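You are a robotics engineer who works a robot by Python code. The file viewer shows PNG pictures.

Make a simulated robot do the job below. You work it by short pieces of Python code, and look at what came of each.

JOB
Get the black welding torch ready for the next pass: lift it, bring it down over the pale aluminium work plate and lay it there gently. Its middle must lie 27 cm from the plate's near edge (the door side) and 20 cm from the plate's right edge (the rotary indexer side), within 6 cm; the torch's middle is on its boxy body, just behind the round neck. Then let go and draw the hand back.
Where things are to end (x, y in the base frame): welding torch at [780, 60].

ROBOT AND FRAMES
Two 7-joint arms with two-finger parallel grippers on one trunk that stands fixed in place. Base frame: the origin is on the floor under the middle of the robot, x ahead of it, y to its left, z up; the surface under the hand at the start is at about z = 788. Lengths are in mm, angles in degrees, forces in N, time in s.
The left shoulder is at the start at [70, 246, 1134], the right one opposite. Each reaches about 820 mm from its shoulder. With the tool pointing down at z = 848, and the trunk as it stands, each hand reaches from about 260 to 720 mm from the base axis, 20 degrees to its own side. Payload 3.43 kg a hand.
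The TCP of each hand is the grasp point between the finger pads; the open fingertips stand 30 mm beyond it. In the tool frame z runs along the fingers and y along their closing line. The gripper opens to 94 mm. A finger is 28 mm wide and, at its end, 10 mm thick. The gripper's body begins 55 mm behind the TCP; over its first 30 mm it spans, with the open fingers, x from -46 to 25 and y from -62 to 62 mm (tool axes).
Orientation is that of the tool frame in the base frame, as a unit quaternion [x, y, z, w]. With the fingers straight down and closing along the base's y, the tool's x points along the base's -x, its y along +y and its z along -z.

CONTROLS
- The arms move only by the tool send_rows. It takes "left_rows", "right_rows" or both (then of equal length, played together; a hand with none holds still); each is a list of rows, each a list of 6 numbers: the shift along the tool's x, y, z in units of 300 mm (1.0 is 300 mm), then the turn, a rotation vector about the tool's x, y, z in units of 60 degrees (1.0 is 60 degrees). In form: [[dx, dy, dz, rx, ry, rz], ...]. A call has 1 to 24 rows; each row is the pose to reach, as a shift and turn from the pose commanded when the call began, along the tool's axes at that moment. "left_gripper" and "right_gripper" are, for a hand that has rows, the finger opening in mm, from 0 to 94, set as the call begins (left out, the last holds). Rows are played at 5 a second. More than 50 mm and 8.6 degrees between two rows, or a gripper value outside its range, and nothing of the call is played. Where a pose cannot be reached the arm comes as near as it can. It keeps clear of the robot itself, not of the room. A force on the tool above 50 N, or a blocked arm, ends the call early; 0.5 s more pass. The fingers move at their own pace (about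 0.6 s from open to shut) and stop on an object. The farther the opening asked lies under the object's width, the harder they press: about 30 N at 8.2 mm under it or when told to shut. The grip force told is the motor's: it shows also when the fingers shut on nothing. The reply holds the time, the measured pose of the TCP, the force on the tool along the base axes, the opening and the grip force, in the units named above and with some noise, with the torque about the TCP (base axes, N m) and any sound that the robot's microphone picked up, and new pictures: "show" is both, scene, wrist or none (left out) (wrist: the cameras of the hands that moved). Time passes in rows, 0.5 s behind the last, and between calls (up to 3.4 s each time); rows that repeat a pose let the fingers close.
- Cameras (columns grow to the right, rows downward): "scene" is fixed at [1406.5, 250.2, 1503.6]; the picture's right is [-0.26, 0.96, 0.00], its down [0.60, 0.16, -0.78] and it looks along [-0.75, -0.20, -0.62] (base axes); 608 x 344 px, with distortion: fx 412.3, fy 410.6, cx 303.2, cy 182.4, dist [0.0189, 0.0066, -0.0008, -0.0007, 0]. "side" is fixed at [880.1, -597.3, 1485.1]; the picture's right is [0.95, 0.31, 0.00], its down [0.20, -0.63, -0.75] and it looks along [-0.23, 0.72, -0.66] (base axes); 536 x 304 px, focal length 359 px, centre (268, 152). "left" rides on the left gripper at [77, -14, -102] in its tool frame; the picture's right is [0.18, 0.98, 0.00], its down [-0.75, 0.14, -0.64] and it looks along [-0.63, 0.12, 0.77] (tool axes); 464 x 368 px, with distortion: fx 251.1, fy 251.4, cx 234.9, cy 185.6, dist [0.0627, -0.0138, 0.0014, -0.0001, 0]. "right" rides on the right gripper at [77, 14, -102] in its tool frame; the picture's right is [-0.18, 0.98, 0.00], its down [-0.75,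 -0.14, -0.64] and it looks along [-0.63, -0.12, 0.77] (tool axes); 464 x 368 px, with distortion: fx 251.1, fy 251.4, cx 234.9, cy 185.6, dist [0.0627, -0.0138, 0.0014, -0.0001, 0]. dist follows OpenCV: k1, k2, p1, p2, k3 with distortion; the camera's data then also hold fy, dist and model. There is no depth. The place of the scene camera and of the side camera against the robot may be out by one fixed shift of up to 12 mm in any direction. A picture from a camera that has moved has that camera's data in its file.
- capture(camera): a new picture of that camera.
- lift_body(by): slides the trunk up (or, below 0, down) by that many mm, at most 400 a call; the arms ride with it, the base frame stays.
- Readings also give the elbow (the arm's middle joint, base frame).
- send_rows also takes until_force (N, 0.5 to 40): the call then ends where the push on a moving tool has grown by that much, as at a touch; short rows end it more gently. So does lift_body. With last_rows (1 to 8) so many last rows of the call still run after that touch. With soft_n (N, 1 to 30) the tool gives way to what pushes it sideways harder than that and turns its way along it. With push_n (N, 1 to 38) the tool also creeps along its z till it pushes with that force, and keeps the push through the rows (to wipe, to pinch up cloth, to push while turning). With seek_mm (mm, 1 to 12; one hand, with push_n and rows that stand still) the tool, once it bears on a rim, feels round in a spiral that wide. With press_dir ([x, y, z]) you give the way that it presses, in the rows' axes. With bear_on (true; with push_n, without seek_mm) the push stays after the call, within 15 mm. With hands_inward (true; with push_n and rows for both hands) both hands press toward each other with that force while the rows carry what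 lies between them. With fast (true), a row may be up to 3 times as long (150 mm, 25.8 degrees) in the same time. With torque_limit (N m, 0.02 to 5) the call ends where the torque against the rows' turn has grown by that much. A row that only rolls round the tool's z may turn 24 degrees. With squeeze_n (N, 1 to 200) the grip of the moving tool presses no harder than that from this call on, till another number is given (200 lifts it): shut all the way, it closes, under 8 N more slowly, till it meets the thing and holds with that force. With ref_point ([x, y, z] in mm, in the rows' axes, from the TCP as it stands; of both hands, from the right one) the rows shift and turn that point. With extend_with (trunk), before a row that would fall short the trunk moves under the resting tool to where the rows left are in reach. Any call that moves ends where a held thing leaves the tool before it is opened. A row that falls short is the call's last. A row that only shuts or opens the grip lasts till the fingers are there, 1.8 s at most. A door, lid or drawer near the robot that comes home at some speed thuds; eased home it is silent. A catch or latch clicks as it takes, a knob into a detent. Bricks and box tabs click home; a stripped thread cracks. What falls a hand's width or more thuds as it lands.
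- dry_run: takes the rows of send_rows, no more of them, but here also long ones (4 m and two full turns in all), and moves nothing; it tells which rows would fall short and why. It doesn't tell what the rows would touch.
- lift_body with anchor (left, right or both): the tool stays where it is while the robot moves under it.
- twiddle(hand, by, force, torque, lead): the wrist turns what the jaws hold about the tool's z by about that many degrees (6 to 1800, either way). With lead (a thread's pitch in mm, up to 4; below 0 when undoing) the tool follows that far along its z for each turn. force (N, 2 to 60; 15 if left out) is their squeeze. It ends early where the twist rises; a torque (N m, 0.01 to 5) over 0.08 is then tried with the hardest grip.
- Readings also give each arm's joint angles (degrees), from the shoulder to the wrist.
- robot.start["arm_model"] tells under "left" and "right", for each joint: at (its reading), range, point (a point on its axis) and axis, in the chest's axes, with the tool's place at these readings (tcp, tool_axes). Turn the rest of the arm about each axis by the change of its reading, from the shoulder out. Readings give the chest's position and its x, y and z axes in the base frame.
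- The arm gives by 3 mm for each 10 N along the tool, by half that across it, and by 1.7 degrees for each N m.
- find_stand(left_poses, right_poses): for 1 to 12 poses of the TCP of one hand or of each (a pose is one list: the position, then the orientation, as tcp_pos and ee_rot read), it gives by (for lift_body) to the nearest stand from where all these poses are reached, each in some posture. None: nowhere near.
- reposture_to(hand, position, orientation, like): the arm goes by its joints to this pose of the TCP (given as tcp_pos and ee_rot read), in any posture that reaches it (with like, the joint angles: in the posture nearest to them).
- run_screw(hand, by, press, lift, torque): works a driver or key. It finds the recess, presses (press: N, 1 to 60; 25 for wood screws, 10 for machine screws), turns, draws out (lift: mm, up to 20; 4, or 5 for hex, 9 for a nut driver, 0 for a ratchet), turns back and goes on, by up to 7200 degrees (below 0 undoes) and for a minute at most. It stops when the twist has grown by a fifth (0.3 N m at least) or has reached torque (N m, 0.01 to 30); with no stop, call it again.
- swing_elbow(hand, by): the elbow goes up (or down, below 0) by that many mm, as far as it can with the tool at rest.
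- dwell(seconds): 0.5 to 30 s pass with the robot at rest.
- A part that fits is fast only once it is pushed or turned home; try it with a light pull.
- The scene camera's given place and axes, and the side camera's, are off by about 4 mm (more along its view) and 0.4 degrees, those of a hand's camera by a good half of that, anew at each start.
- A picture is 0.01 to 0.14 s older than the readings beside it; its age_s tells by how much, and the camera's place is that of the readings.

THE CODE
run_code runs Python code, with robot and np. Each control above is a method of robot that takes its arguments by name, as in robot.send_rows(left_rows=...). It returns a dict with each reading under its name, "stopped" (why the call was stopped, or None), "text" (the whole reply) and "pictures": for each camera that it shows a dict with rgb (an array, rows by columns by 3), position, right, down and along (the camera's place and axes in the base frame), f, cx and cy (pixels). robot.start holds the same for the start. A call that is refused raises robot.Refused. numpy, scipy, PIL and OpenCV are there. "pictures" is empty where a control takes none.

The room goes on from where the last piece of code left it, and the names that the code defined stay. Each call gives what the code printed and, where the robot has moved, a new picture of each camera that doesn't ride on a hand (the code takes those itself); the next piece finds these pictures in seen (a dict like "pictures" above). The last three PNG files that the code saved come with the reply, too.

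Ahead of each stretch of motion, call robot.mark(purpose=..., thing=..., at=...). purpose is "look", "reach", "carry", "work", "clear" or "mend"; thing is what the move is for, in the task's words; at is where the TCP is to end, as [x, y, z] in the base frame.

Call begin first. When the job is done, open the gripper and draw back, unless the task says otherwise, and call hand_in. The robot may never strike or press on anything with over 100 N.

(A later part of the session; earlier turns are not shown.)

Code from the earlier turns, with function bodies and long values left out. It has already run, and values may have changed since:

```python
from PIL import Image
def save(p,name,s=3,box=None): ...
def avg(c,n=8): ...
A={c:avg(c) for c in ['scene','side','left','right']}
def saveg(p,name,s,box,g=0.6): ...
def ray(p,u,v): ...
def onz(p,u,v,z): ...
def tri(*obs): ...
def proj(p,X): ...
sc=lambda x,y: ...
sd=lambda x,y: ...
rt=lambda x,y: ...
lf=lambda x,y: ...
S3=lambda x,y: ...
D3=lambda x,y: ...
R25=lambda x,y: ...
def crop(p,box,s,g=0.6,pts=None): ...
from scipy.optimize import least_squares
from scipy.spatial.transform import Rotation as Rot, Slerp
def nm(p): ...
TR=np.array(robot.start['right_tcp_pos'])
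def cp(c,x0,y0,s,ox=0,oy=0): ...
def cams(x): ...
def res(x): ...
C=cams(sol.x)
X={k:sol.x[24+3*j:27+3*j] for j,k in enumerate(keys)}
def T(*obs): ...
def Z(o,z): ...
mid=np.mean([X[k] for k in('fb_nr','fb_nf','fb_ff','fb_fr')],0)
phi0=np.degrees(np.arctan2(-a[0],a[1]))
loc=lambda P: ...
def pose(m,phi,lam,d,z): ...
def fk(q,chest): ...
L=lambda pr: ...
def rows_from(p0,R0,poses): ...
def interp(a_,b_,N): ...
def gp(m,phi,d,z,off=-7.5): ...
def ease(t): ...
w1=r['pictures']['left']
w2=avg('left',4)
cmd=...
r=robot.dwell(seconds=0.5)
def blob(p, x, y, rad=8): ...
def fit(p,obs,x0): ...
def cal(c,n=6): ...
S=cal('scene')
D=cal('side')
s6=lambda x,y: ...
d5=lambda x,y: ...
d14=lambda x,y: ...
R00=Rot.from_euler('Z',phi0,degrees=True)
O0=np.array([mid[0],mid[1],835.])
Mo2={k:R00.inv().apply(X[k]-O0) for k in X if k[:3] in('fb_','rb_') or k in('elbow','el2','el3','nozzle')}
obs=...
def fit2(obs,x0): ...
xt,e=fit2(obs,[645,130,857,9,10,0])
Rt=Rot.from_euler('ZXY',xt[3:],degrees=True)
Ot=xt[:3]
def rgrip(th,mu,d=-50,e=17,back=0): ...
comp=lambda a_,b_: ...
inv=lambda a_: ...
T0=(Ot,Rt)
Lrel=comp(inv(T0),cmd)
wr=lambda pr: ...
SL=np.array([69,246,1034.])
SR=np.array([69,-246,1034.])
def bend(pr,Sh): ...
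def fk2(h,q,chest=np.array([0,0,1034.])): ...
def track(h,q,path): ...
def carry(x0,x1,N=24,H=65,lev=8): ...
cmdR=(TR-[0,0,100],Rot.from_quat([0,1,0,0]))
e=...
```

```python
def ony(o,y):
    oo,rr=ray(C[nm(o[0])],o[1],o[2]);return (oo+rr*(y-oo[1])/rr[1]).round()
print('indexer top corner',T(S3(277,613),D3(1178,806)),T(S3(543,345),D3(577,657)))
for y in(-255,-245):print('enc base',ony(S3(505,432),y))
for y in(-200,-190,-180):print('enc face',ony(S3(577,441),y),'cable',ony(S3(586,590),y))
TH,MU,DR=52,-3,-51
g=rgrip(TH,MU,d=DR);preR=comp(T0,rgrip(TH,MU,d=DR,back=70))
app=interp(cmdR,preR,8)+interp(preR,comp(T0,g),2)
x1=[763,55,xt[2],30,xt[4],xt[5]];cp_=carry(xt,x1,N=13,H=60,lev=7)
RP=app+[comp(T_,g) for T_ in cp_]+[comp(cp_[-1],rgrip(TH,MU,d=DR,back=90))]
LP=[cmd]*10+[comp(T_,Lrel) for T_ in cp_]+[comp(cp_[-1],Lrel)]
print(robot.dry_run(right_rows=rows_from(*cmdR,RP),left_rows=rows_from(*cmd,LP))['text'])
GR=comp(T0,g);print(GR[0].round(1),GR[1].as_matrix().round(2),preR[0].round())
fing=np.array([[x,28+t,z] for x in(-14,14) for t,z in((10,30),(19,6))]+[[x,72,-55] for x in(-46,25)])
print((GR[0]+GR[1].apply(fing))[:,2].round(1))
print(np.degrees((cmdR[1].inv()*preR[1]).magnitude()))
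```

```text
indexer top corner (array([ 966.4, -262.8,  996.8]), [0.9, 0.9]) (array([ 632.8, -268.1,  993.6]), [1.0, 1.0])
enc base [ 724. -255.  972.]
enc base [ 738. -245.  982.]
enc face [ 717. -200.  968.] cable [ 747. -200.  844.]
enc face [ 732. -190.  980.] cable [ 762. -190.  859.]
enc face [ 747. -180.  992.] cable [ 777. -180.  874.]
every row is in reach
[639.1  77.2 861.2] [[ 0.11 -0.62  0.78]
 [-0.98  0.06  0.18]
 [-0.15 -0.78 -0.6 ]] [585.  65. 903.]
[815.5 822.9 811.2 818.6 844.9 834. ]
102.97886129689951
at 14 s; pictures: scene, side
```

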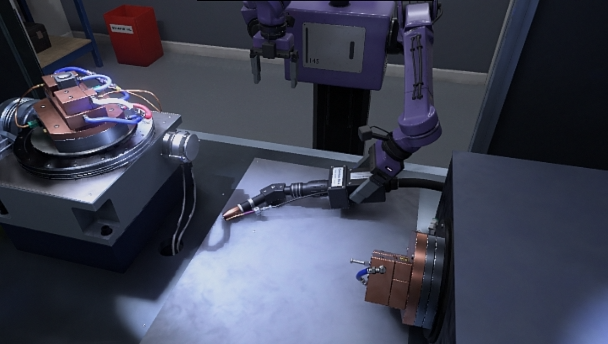

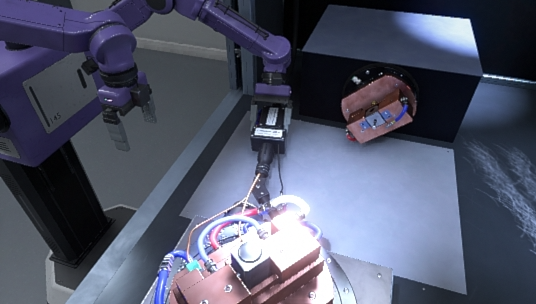

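```python
robot.mark(purpose="mend",thing="black welding torch (second hand on its round neck)",at=[float(v) for v in GR[0].round()])
N=20;s=Slerp([0,1],Rot.concatenate([cmdR[1],preR[1]]))
path=[(cmdR[0]+(preR[0]-cmdR[0])*t,s(t)) for t in ease(np.arange(1,N+1)/N)]
r=robot.send_rows(right_rows=rows_from(*cmdR,path),right_gripper=58,show="wrist");print(r['text'])
if r['stopped'] is None: cmdR=preR
print(preR[0],preR[1].as_quat())
v=np.array([np.cos(np.radians(TH)),0,np.sin(np.radians(TH))])
ov=[Ot+Rt.apply(np.array([0,d,0])+sg*19.8*v) for d in(-30,-40,-50,-62) for sg in(-1,1)]+[Ot+Rt.apply(Mo2[k]) for k in('fb_nf','fb_nr','fb_ff','fb_fr','elbow','el2')]
wR=avg('right',4)
crop(wR,(0,0,464,368),3,0.8,pts=ov).save('c.png')
crop(cal('scene',3),(200,90,480,250),6,pts=ov).save('a.png')
crop(cal('side',3),(140,30,360,230),6,pts=ov).save('b.png')
```

```text
clock: 19.5
left_tcp_pos: [630.9, 180.7, 884.0]
left_ee_rot: [0.726, -0.618, 0.226, 0.199]
left_force: [-0.1, 0.5, -17.9]
left_wrist_torque: [-0.13, -0.05, 0.15]
left_opening: 83.5
left_finger_force: 29.1
left_joint angles: [128.4, -2.0, -9.8, 70.7, 71.4, -77.5, 92.2]
left_elbow: [315.2, 240.2, 1189.5]
right_tcp_pos: [584.2, 64.9, 904.4]
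right_ee_rot: [0.642, -0.624, 0.24, -0.374]
right_force: [0.0, -0.5, -0.3]
right_wrist_torque: [0.05, 0.03, 0.02]
right_opening: 57.8
right_finger_force: 0.0
right_joint angles: [139.1, -10.7, 38.9, 97.3, -102.4, -36.7, 45.3]
right_elbow: [270.8, -172.7, 1232.1]
right joints allow a turn about the tool's z of: [140.0, -30.0]
trunk travel left (down, up): [-614.0, 226.0]
chest position: [2.6, 1.0, 1034.0]
chest axes: [[1.0, 0.0, -0.0025], [0.0, 1.0, -0.0008], [0.0025, 0.0008, 1.0]]
[584.61516917  64.61334801 903.28477395] [-0.64280982  0.62265899 -0.2426163   0.37447116]
at 20 s; pictures: scene, side, c.png, a.png, b.png
```

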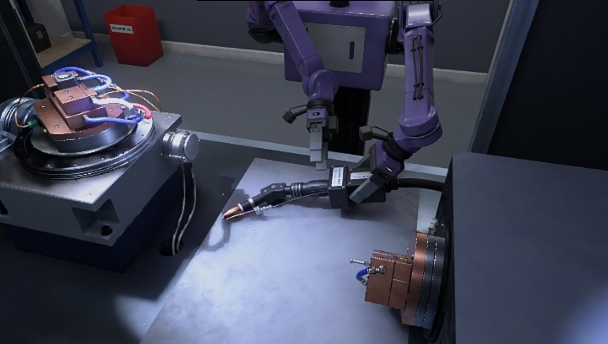

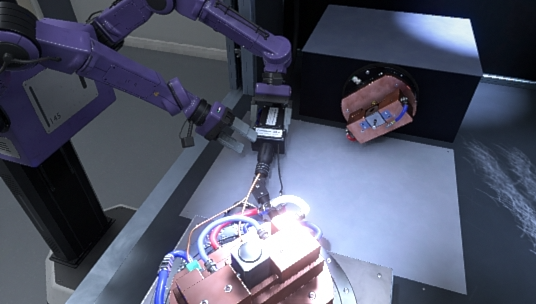

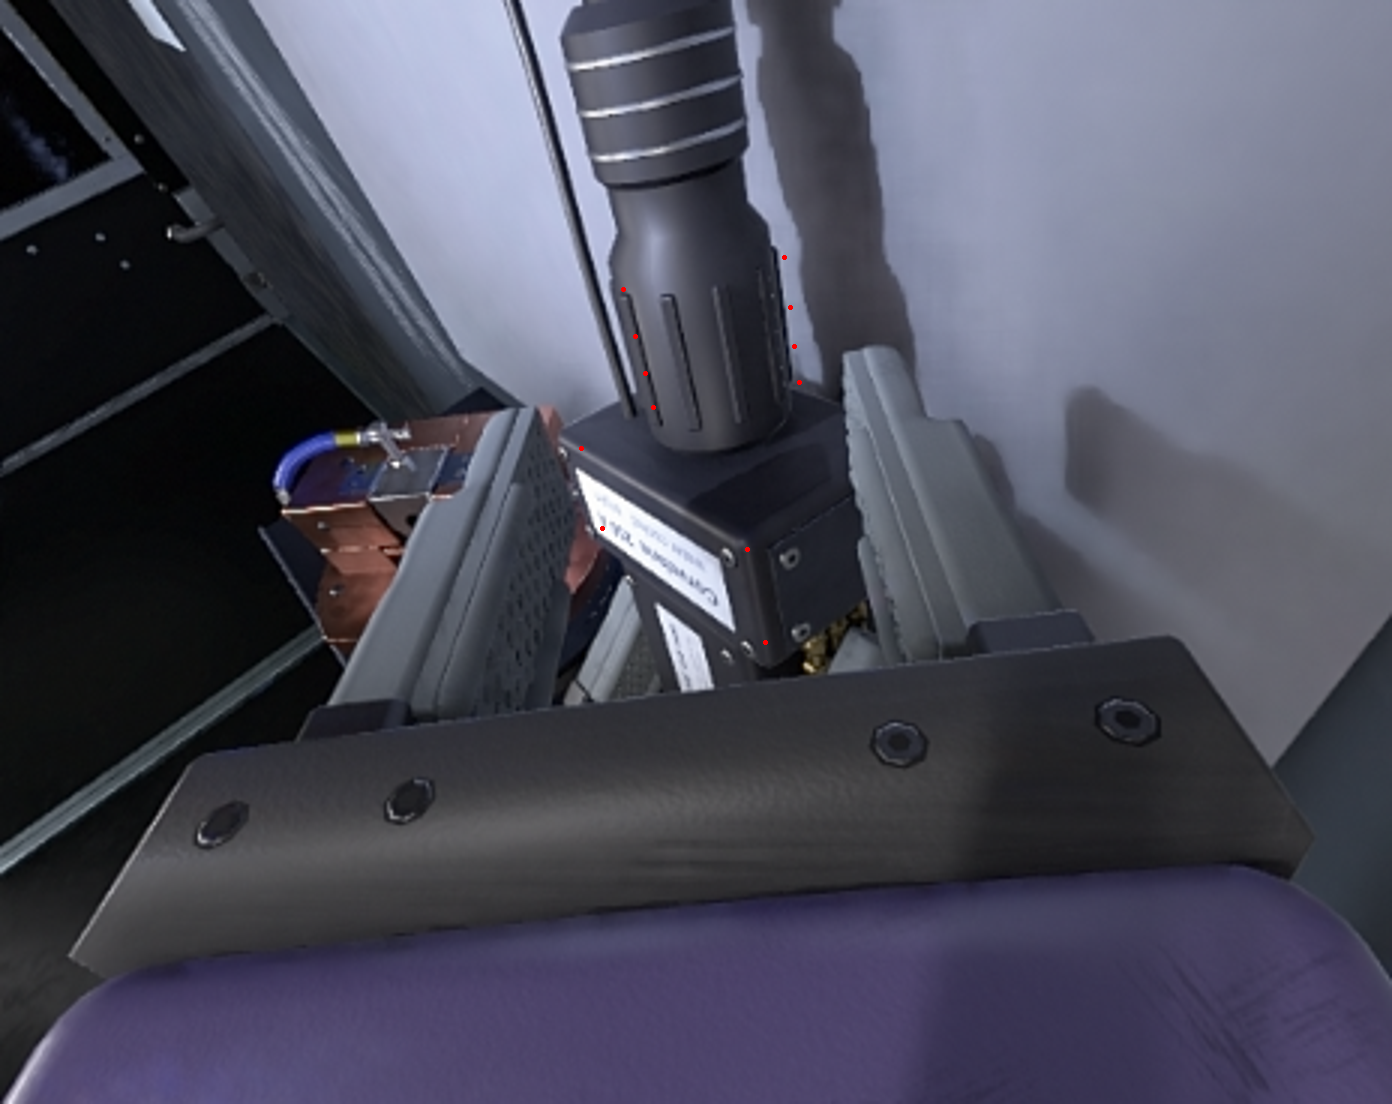

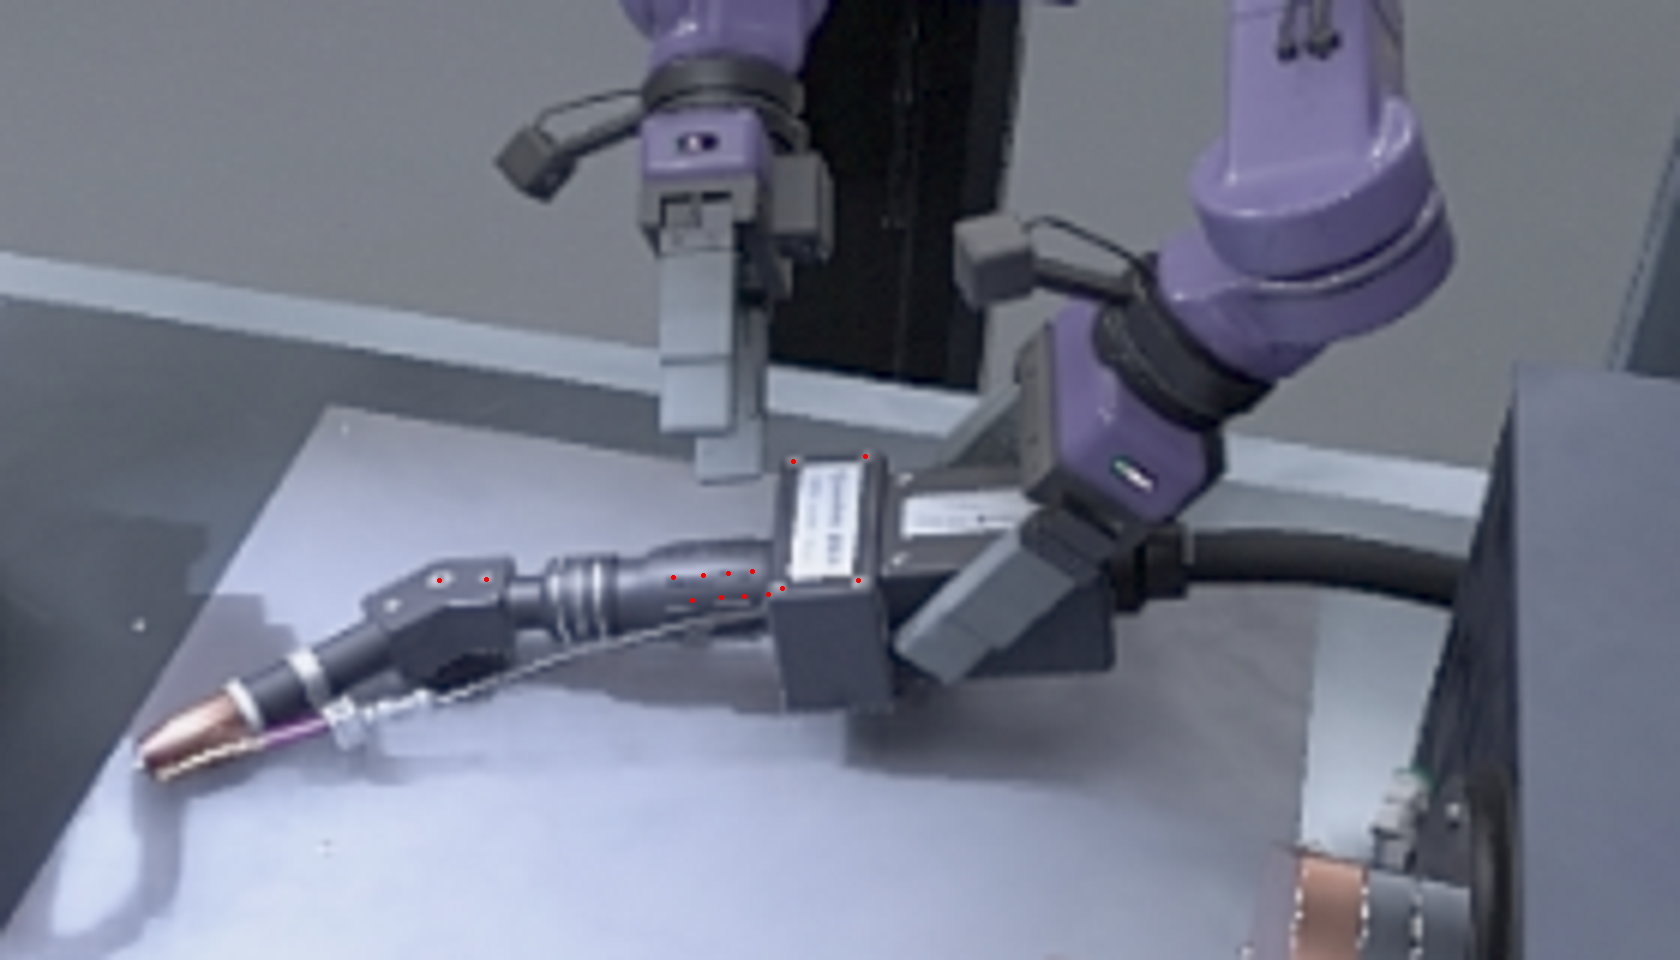

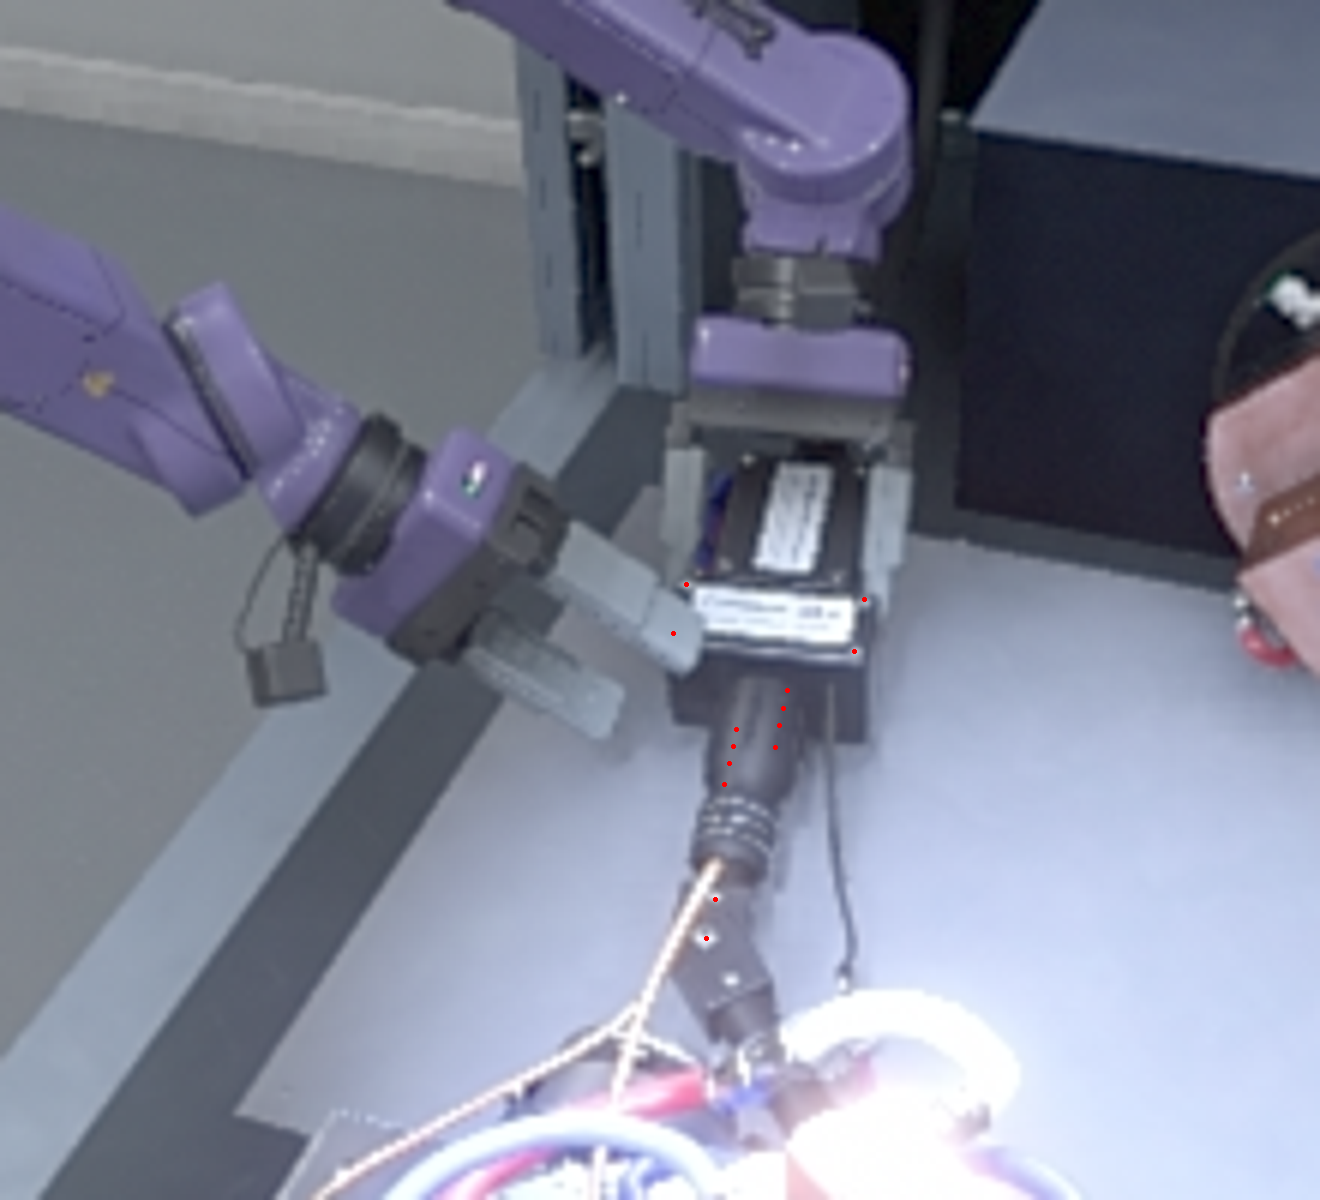

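```python
def hc(p,h):
    B0=np.stack([A[h][k] for k in('right','down','along')],1);B1=np.stack([C[h][k] for k in('right','down','along')],1)
    B=np.stack([p[k] for k in('right','down','along')],1);Bn=B@B0.T@B1
    q=dict(p);q['position']=p['position']+B@B0.T@(C[h]['position']-A[h]['position'])
    for i,k in enumerate(('right','down','along')):q[k]=Bn[:,i]
    return q
rr=robot.capture(camera='right');print(rr['right_tcp_pos'] if 'right_tcp_pos' in rr else rr.keys())
for p in(wR,hc(wR,'right')):
    for (xa,ya),(xb,yb) in[((611,272),(774,244)),((645,418),(793,392)),((577,112),(743,80))]:
        ds=[]
        for x,y in((xa,ya),(xb,yb)):
            o,rv=ray(p,x/3-.5,y/3-.5);ax=Rt.apply([0,1,0]);nn=np.cross(rv,ax);nn/=np.linalg.norm(nn)
            if nn[2]<0:nn=-nn
            ds.append((o-Ot)@nn)
        print(np.round(ds,1),np.mean(ds).round(1),nn.round(2))
    print([((proj(p,Ot+Rt.apply(Mo2[k]))[0]+.5)*3).round() for k in('fb_nf','fb_nr','rb_nf')],'seen',(728,554),(747,648),(727,657))
print(Mo2)
```

```text
dict_keys(['stopped', 'text', 'taken', 'pictures'])
[ 21.5 -17.8] 1.8 [ 0.64 -0.05  0.77]
[ 22.5 -17.9] 2.3 [ 0.64 -0.05  0.77]
[ 19.9 -15.7] 2.1 [ 0.63 -0.05  0.77]
[array([747., 550.]), array([765., 643.]), array([744., 652.])] seen (728, 554) (747, 648) (727, 657)
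[ 21.3 -18. ] 1.7 [ 0.64 -0.05  0.76]
[ 22.2 -18.3] 1.9 [ 0.65 -0.05  0.76]
[ 19.9 -15.7] 2.1 [ 0.64 -0.05  0.77]
[array([747., 552.]), array([764., 644.]), array([742., 653.])] seen (728, 554) (747, 648) (727, 657)
{'rb_ff': array([26.31227057, 28.9690883 , 27.77963025]), 'rb_fr': array([26.2227989 , 99.08758309, 27.60941184]), 'rb_nr': array([-24.98430668,  99.94800976,  27.77721803]), 'rb_nf': array([-25.07377835,  29.89362427,  27.08805741]), 'fb_nr': array([-40.57980386,  14.4011735 ,  29.70218793]), 'fb_nf': array([-40.84675734, -15.07787711,  29.79486963]), 'fb_ff': array([ 40.50817236, -14.32914227,  28.19720087]), 'fb_fr': array([40.91838884, 15.00584588, 29.83619272]), 'elbow': array([  -0.30223925, -161.92107461,   13.57614372]), 'el2': array([-2.45303593e-02, -1.41976423e+02,  1.27021568e+01]), 'el3': array([  14.34428438, -179.67675505,   12.63829183]), 'nozzle': array([  86.83887977, -273.23477211,    0.88664038]), 'fb_bot': array([ 45.73394914, -19.62422754, -28.83354338])}
at 20 s; pictures: none, as the robot has not moved
```

```python
GR2=(GR[0]+GR[1].apply([0,-3,0]),GR[1])
r=robot.send_rows(right_rows=rows_from(*cmdR,interp(cmdR,GR2,7)),until_force=5,show="wrist");print(r['text'])
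if r['stopped'] is None: cmdR=GR2
print(GR2[0])
crop(r['pictures']['right'],(0,0,464,368),3,0.8).save('c.png')
crop(cal('side',3),(140,30,360,230),6).save('b.png')
```

```text
clock: 22.8
left_tcp_pos: [631.1, 180.8, 883.9]
left_ee_rot: [0.726, -0.619, 0.226, 0.199]
left_force: [0.0, -0.1, -18.2]
left_wrist_torque: [-0.12, -0.04, 0.07]
left_opening: 83.5
left_finger_force: 29.2
left_joint angles: [128.4, -2.0, -9.8, 70.7, 71.4, -77.4, 92.1]
left_elbow: [315.2, 240.2, 1189.5]
right_tcp_pos: [642.3, 78.6, 863.4]
right_ee_rot: [0.642, -0.625, 0.241, -0.373]
right_force: [-0.1, 0.2, -1.1]
right_wrist_torque: [-0.02, 0.01, 0.03]
right_opening: 57.8
right_finger_force: 0.1
right_joint angles: [124.4, -12.6, 37.0, 80.6, -102.9, -35.9, 36.9]
right_elbow: [313.4, -163.8, 1172.5]
right joints allow a turn about the tool's z of: [190.0, -50.0]
trunk travel left (down, up): [-614.0, 226.0]
chest position: [2.9, 1.1, 1034.4]
chest axes: [[1.0, 0.0, -0.0028], [0.0, 1.0, -0.0009], [0.0028, 0.0009, 1.0]]
[640.94891677  76.99626261 863.50824436]
at 23 s; pictures: scene, side, c.png, b.png
```

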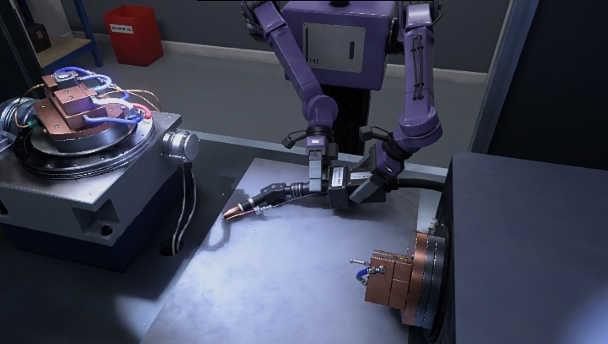

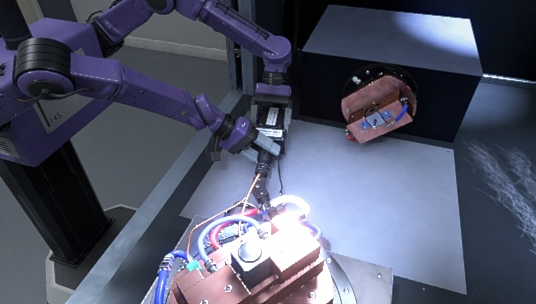

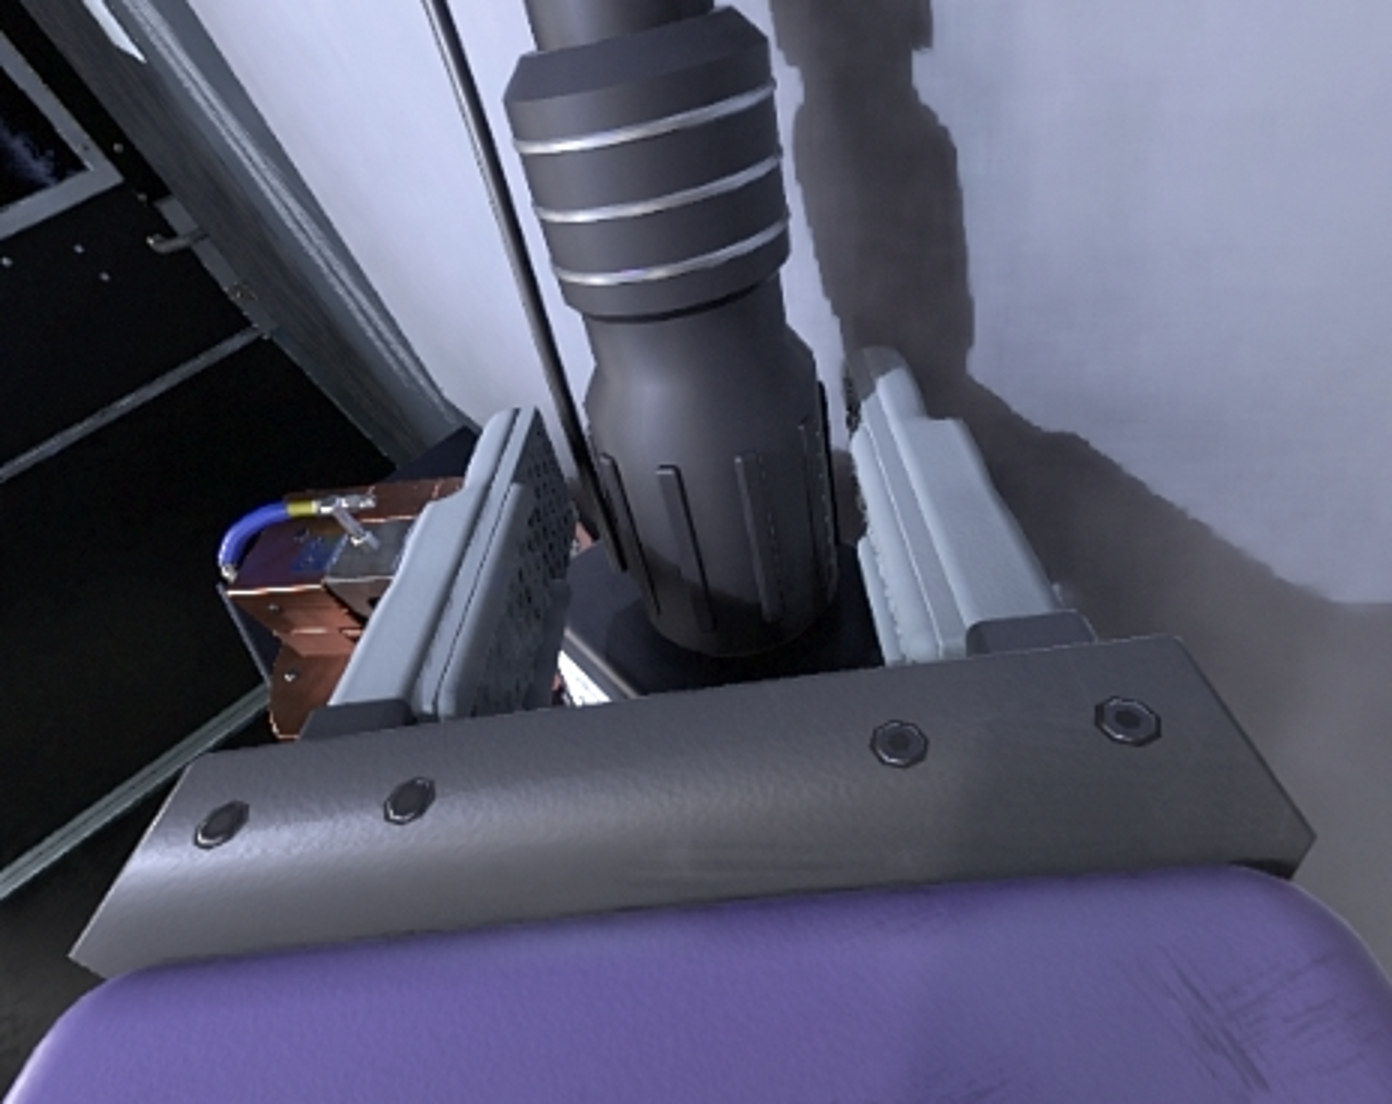

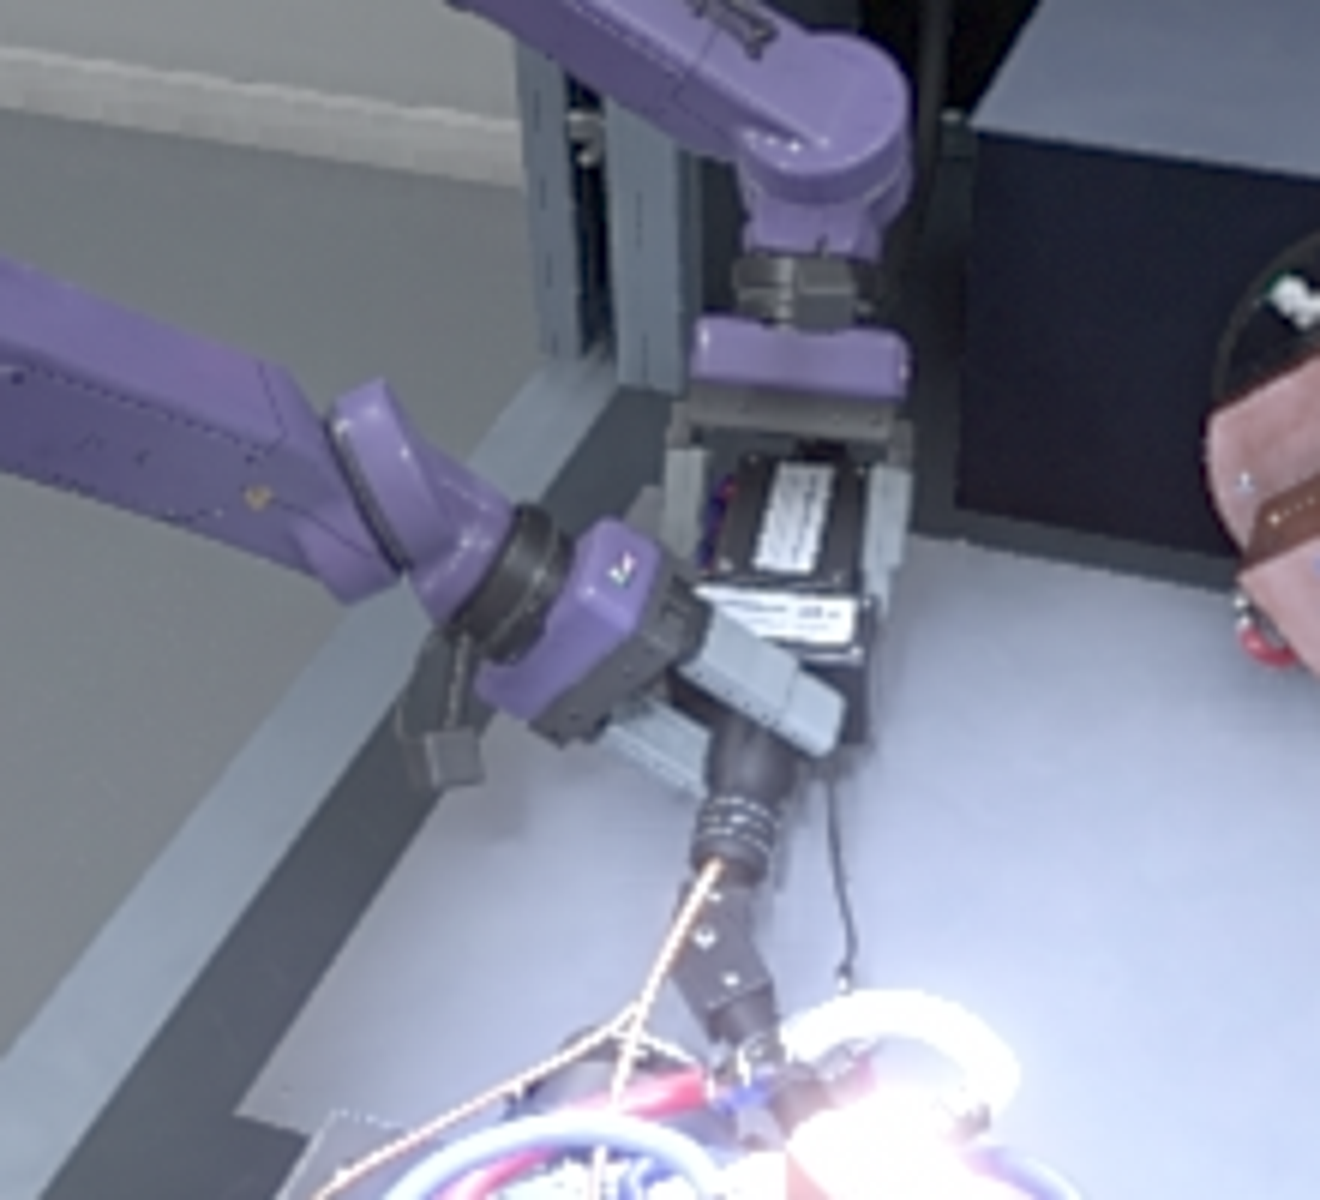

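```python
GR3=(cmdR[0]+cmdR[1].apply([0,1.5,0]),cmdR[1])
r=robot.send_rows(right_rows=rows_from(*cmdR,interp(cmdR,GR3,3)),right_gripper=0,show="wrist");print(r['text'])
if r['stopped'] is None: cmdR=GR3
wRg=r['pictures']['right'];wLg=avg('left',2)
def two(pl,pr_):
    W=Image.new('RGB',(1856,736));W.paste(crop(pl,(0,0,464,368),2,0.8),(0,0));W.paste(crop(pr_,(0,0,464,368),2,0.8),(928,0));W.save('c.png')
two(wLg,wRg)
```

```text
clock: 23.9
left_tcp_pos: [630.6, 180.5, 883.9]
left_ee_rot: [0.727, -0.615, 0.228, 0.2]
left_force: [2.3, -3.3, -15.6]
left_wrist_torque: [-0.19, 0.13, 0.22]
left_opening: 83.5
left_finger_force: 29.3
left_joint angles: [128.4, -2.0, -9.8, 70.6, 71.5, -77.5, 92.4]
left_elbow: [314.4, 240.2, 1192.4]
right_tcp_pos: [639.5, 78.6, 861.7]
right_ee_rot: [0.644, -0.623, 0.24, -0.372]
right_force: [-1.7, 2.0, 0.7]
right_wrist_torque: [0.02, 0.0, -0.04]
right_opening: 39.6
right_finger_force: 29.9
right_joint angles: [124.5, -12.6, 36.9, 81.0, -103.2, -35.8, 37.2]
right_elbow: [314.4, -165.6, 1171.7]
right joints allow a turn about the tool's z of: [190.0, -50.0]
trunk travel left (down, up): [-614.0, 226.0]
chest position: [3.1, 1.1, 1034.4]
chest axes: [[1.0, 0.0, -0.0031], [0.0, 1.0, -0.0008], [0.0031, 0.0008, 1.0]]
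at 24 s; pictures: scene, side, c.png
```

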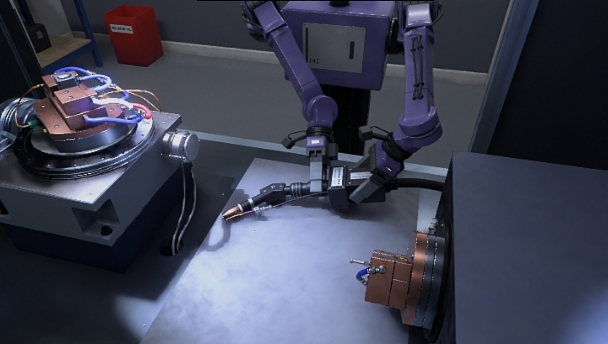

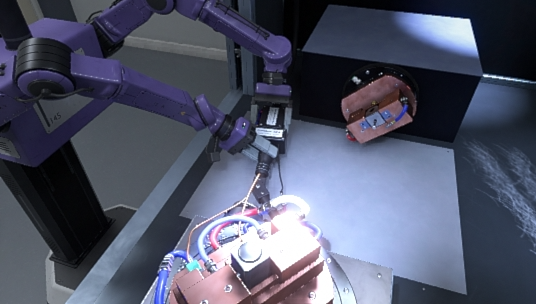

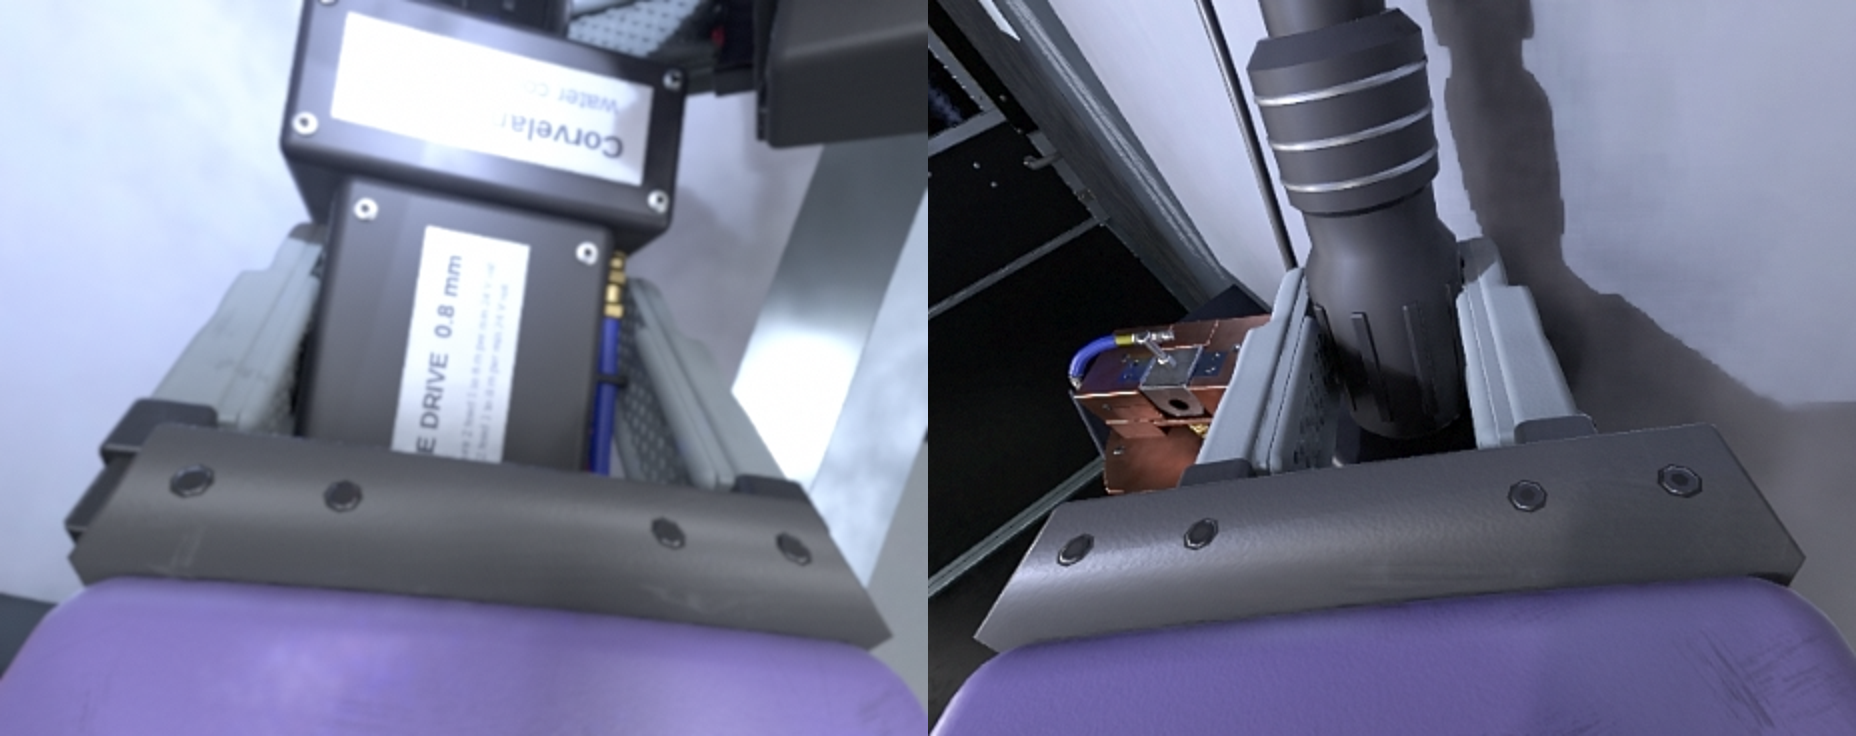

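```python
Lrel=comp(inv(T0),cmd);Rrel=comp(inv(T0),(cmdR[0]+[0,0,2.],cmdR[1]))
TX=lambda x:(np.array(x[:3],float),Rot.from_euler('ZXY',x[3:],degrees=True))
x1=np.array([765,55,xt[2],30,xt[4],xt[5]])
robot.mark(purpose="carry",thing="black welding torch",at=[float(v) for v in comp(TX(x1),Lrel)[0].round()])
xu=xt+[2,0,50,0,-6.5,0]
Ts=[TX(xt+(xu-xt)*t) for t in ease(np.arange(1,11)/10)]
LP=[comp(T_,Lrel) for T_ in Ts];RP=[comp(T_,Rrel) for T_ in Ts]
kw=dict(left_rows=rows_from(*cmd,LP),right_rows=rows_from(*cmdR,RP))
dr=robot.dry_run(**kw);print(dr['text'])
if 'every row is in reach' in dr['text']:
    r=robot.send_rows(**kw,show="wrist");print(r['text'])
    if r['stopped'] is None: cmd,cmdR=LP[-1],RP[-1]
    print(cmd[0],cmdR[0])
    two(r['pictures']['left'],r['pictures']['right'])
    crop(cal('scene',3),(200,90,480,250),6).save('a.png')
```

```text
every row is in reach
clock: 26.2
left_tcp_pos: [633.3, 185.2, 929.9]
left_ee_rot: [0.713, -0.606, 0.266, 0.232]
left_force: [-0.5, -2.7, -13.6]
left_wrist_torque: [0.04, -0.1, 0.06]
left_opening: 83.7
left_finger_force: 29.8
left_joint angles: [131.6, 2.6, -7.2, 69.5, 72.5, -82.3, 95.0]
left_elbow: [304.8, 261.7, 1202.6]
right_tcp_pos: [643.2, 78.8, 918.2]
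right_ee_rot: [0.661, -0.608, 0.281, -0.339]
right_force: [0.8, 3.8, -7.4]
right_wrist_torque: [-0.27, 0.3, -0.18]
right_opening: 39.6
right_finger_force: 30.1
right_joint angles: [129.8, -12.2, 40.5, 79.2, -87.0, -42.1, 20.1]
right_elbow: [300.6, -165.3, 1195.6]
left joints allow a turn about the tool's z of: [310.0, -70.0]
right joints allow a turn about the tool's z of: [150.0, -190.0]
trunk travel left (down, up): [-614.0, 226.0]
chest position: [3.9, 1.2, 1033.4]
chest axes: [[1.0, 0.0, -0.0031], [0.0, 1.0, -0.0009], [0.0031, 0.0009, 1.0]]
[633.76636445 181.96279496 928.00595725] [641.94545535  77.57595252 920.11016524]
at 26 s; pictures: scene, side, c.png, a.png
```

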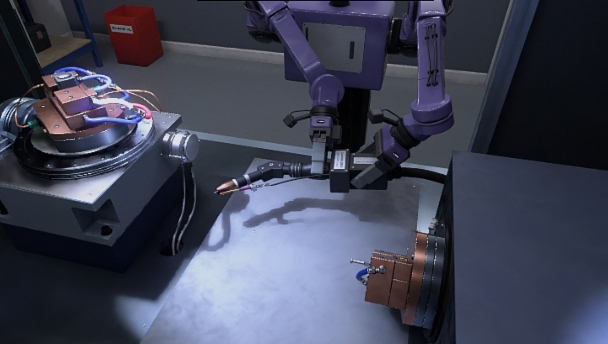

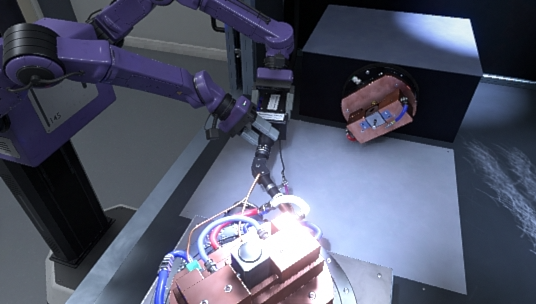

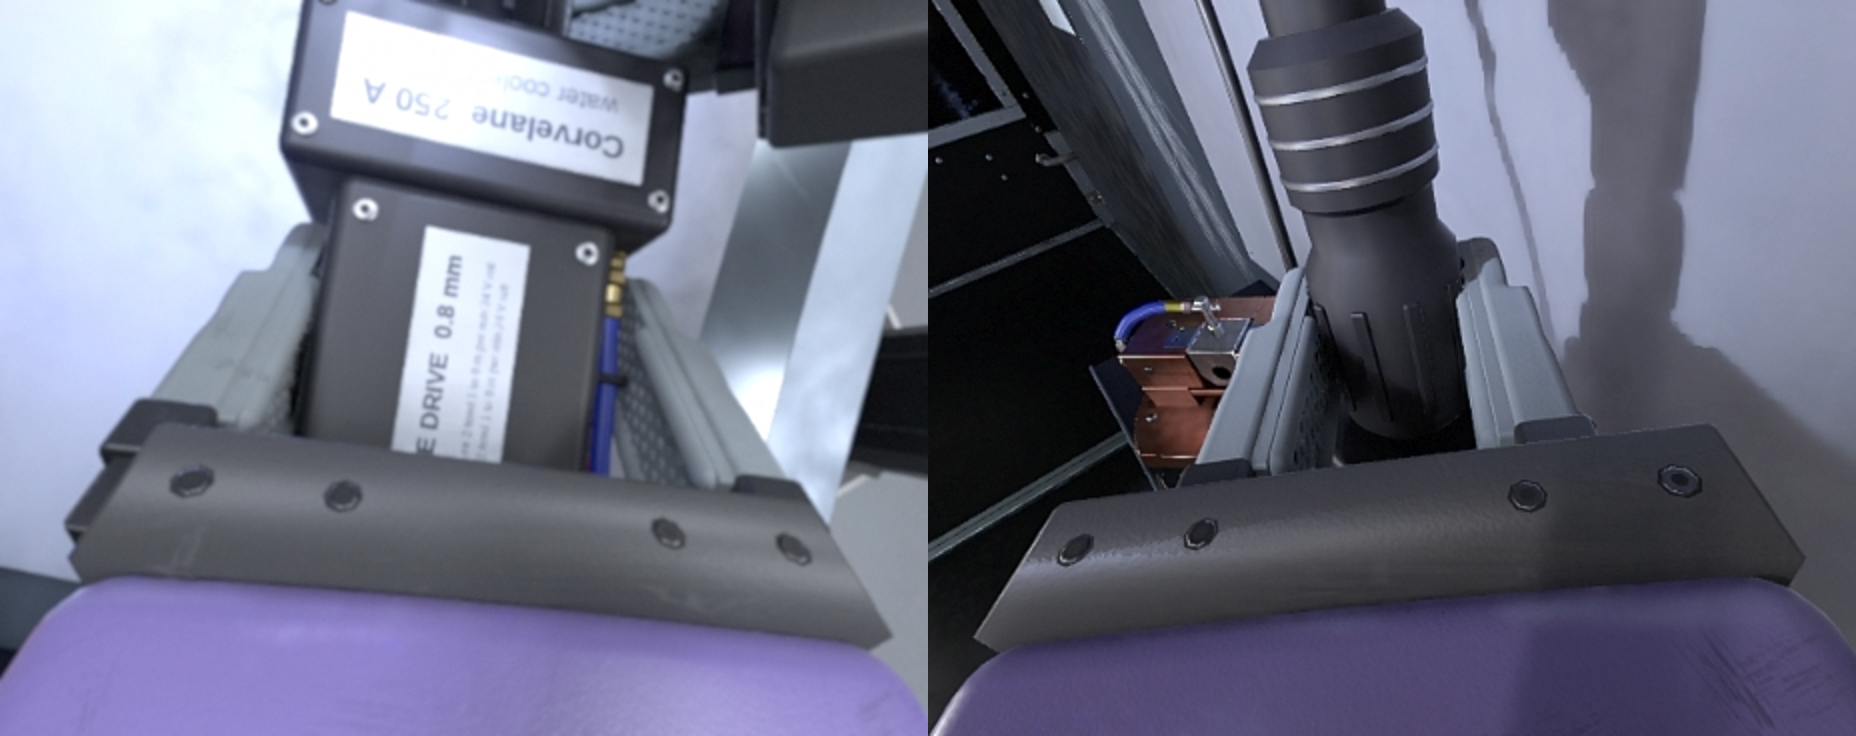

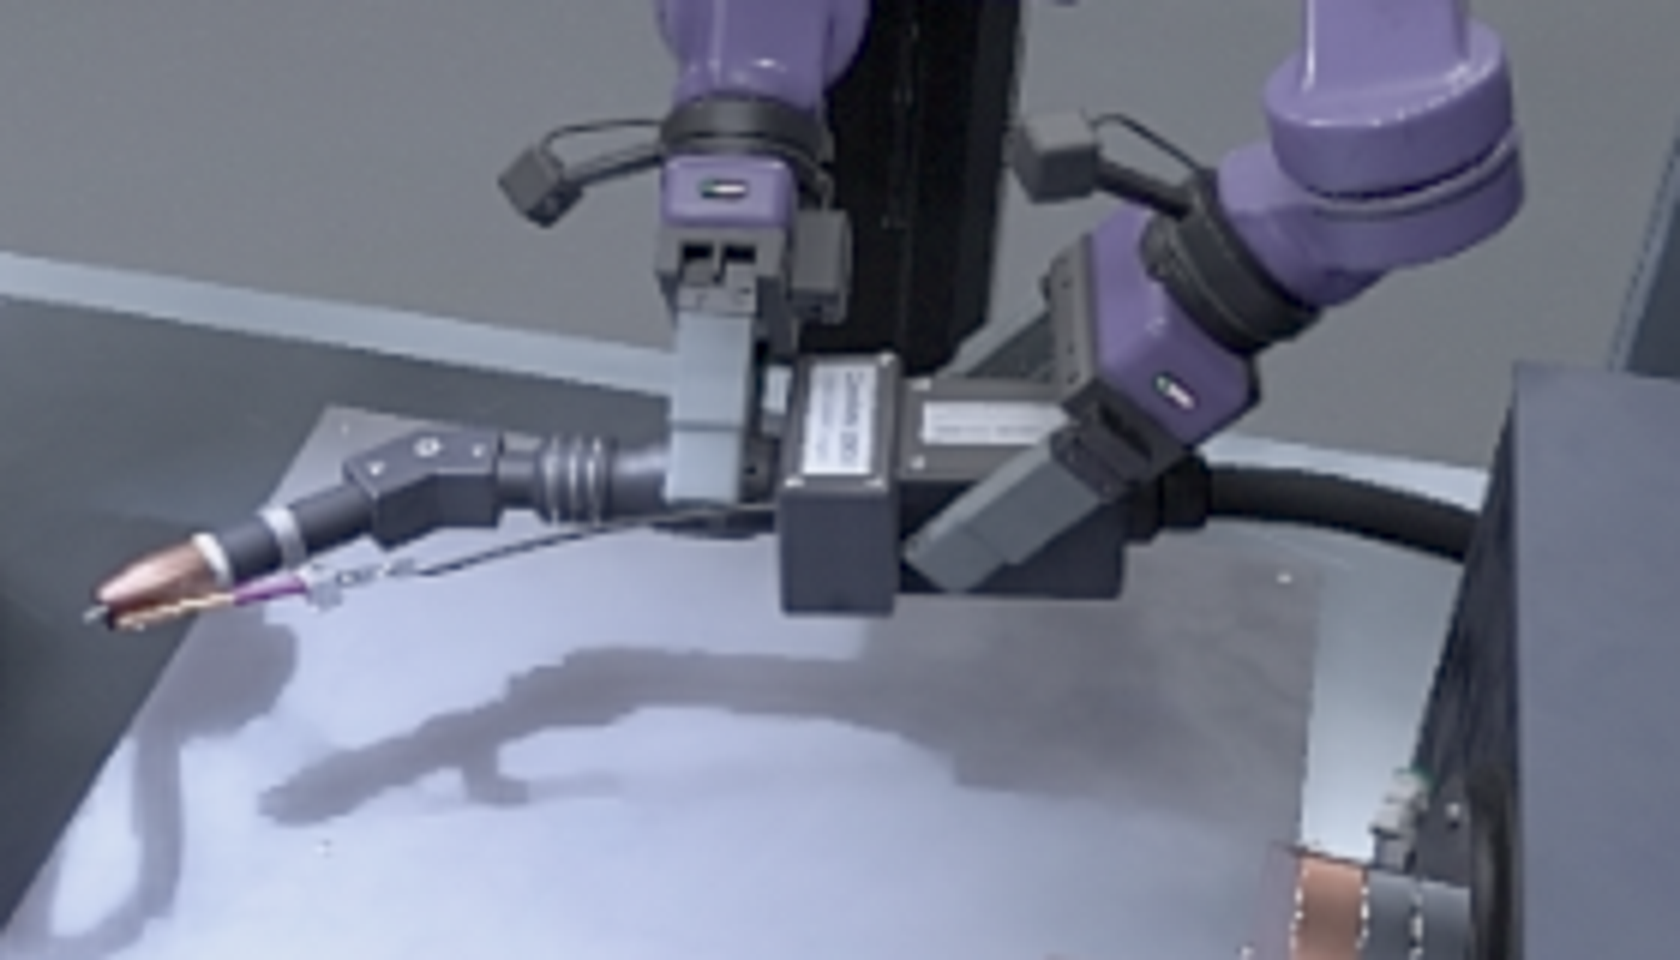

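```python
noz=lambda x:(TX(x)[0]+TX(x)[1].apply(Mo2['nozzle']))
x1=np.array([767,56,xt[2],30.5,10.2,xt[5]]);x1[2]+=noz(xt)[2]-noz(x1)[2]
xh=x1+[0,0,14,0,0,0]
print(x1,noz(x1),bend(comp(TX(x1),Lrel),SL),bend(comp(TX(x1),Rrel),SR))
xs=[]
for t in np.arange(1,25)/24:
    x=xu+(xh-xu)*ease(t);k=ease(max(0,(t-.5)/.5))
    x[2]=xu[2]+(xh[2]-xu[2])*k;x[4]=xu[4]+(xh[4]-xu[4])*k;xs.append(x)
LP=[comp(TX(x),Lrel) for x in xs];RP=[comp(TX(x),Rrel) for x in xs]
kw=dict(left_rows=rows_from(*cmd,LP),right_rows=rows_from(*cmdR,RP))
xe=x1-[0,0,4,0,0,0]
dr=robot.dry_run(left_rows=rows_from(*cmd,LP[1:]+[comp(TX(xe),Lrel)]),right_rows=rows_from(*cmdR,RP[1:]+[comp(TX(xe),Rrel)]));print(dr['text'])
print('nozzle min y',min(noz(x)[1] for x in xs))
if 'every row is in reach' in dr['text']:
    r=robot.send_rows(**kw,show="wrist");print(r['text'])
    if r['stopped'] is None: cmd,cmdR=LP[-1],RP[-1]
    print(cmd[0],cmdR[0])
    two(r['pictures']['left'],r['pictures']['right'])
    ov=[TX(xh)[0]+TX(xh)[1].apply(v) for v in Mo2.values()]
    crop(cal('scene',3),(140,140,420,300),6,pts=ov).save('a.png')
    crop(cal('side',3),(200,30,420,230),6,pts=ov).save('b.png')
```

```text
[767.          56.         860.44522259  30.5         10.2
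  -0.88570033] [ 978.48790834 -131.98450908  814.25315799] (615, 62) (617, 28)
every row is in reach
nozzle min y -135.8032784266942
clock: 31.3
left_tcp_pos: [738.6, 100.6, 895.4]
left_ee_rot: [0.828, -0.472, 0.262, 0.156]
left_force: [1.6, -2.1, -14.6]
left_wrist_torque: [-0.17, 0.1, -0.25]
left_opening: 83.4
left_finger_force: 29.6
left_joint angles: [110.1, -9.1, -12.2, 34.9, 69.8, -72.1, 128.1]
left_elbow: [346.9, 207.5, 1106.3]
right_tcp_pos: [784.5, 6.8, 873.4]
right_ee_rot: [0.754, -0.487, 0.169, -0.407]
right_force: [-2.1, 2.3, -6.1]
right_wrist_torque: [-0.11, -0.02, 0.27]
right_opening: 39.6
right_finger_force: 30.0
right_joint angles: [92.8, 2.0, 69.7, 35.7, -58.9, -32.8, -77.2]
right_elbow: [359.7, -228.2, 1034.8]
left joints allow a turn about the tool's z of: [300.0, -40.0]
right joints allow a turn about the tool's z of: [280.0, -100.0]
trunk travel left (down, up): [-614.0, 226.0]
chest position: [3.3, 0.1, 1032.7]
chest axes: [[1.0, 0.0, -0.0038], [0.0, 1.0, -0.0004], [0.0038, 0.0004, 1.0]]
[739.03288401  99.79535549 895.18557941] [784.79809328   7.17083954 876.42128891]
at 32 s; pictures: scene, side, c.png, a.png, b.png
```

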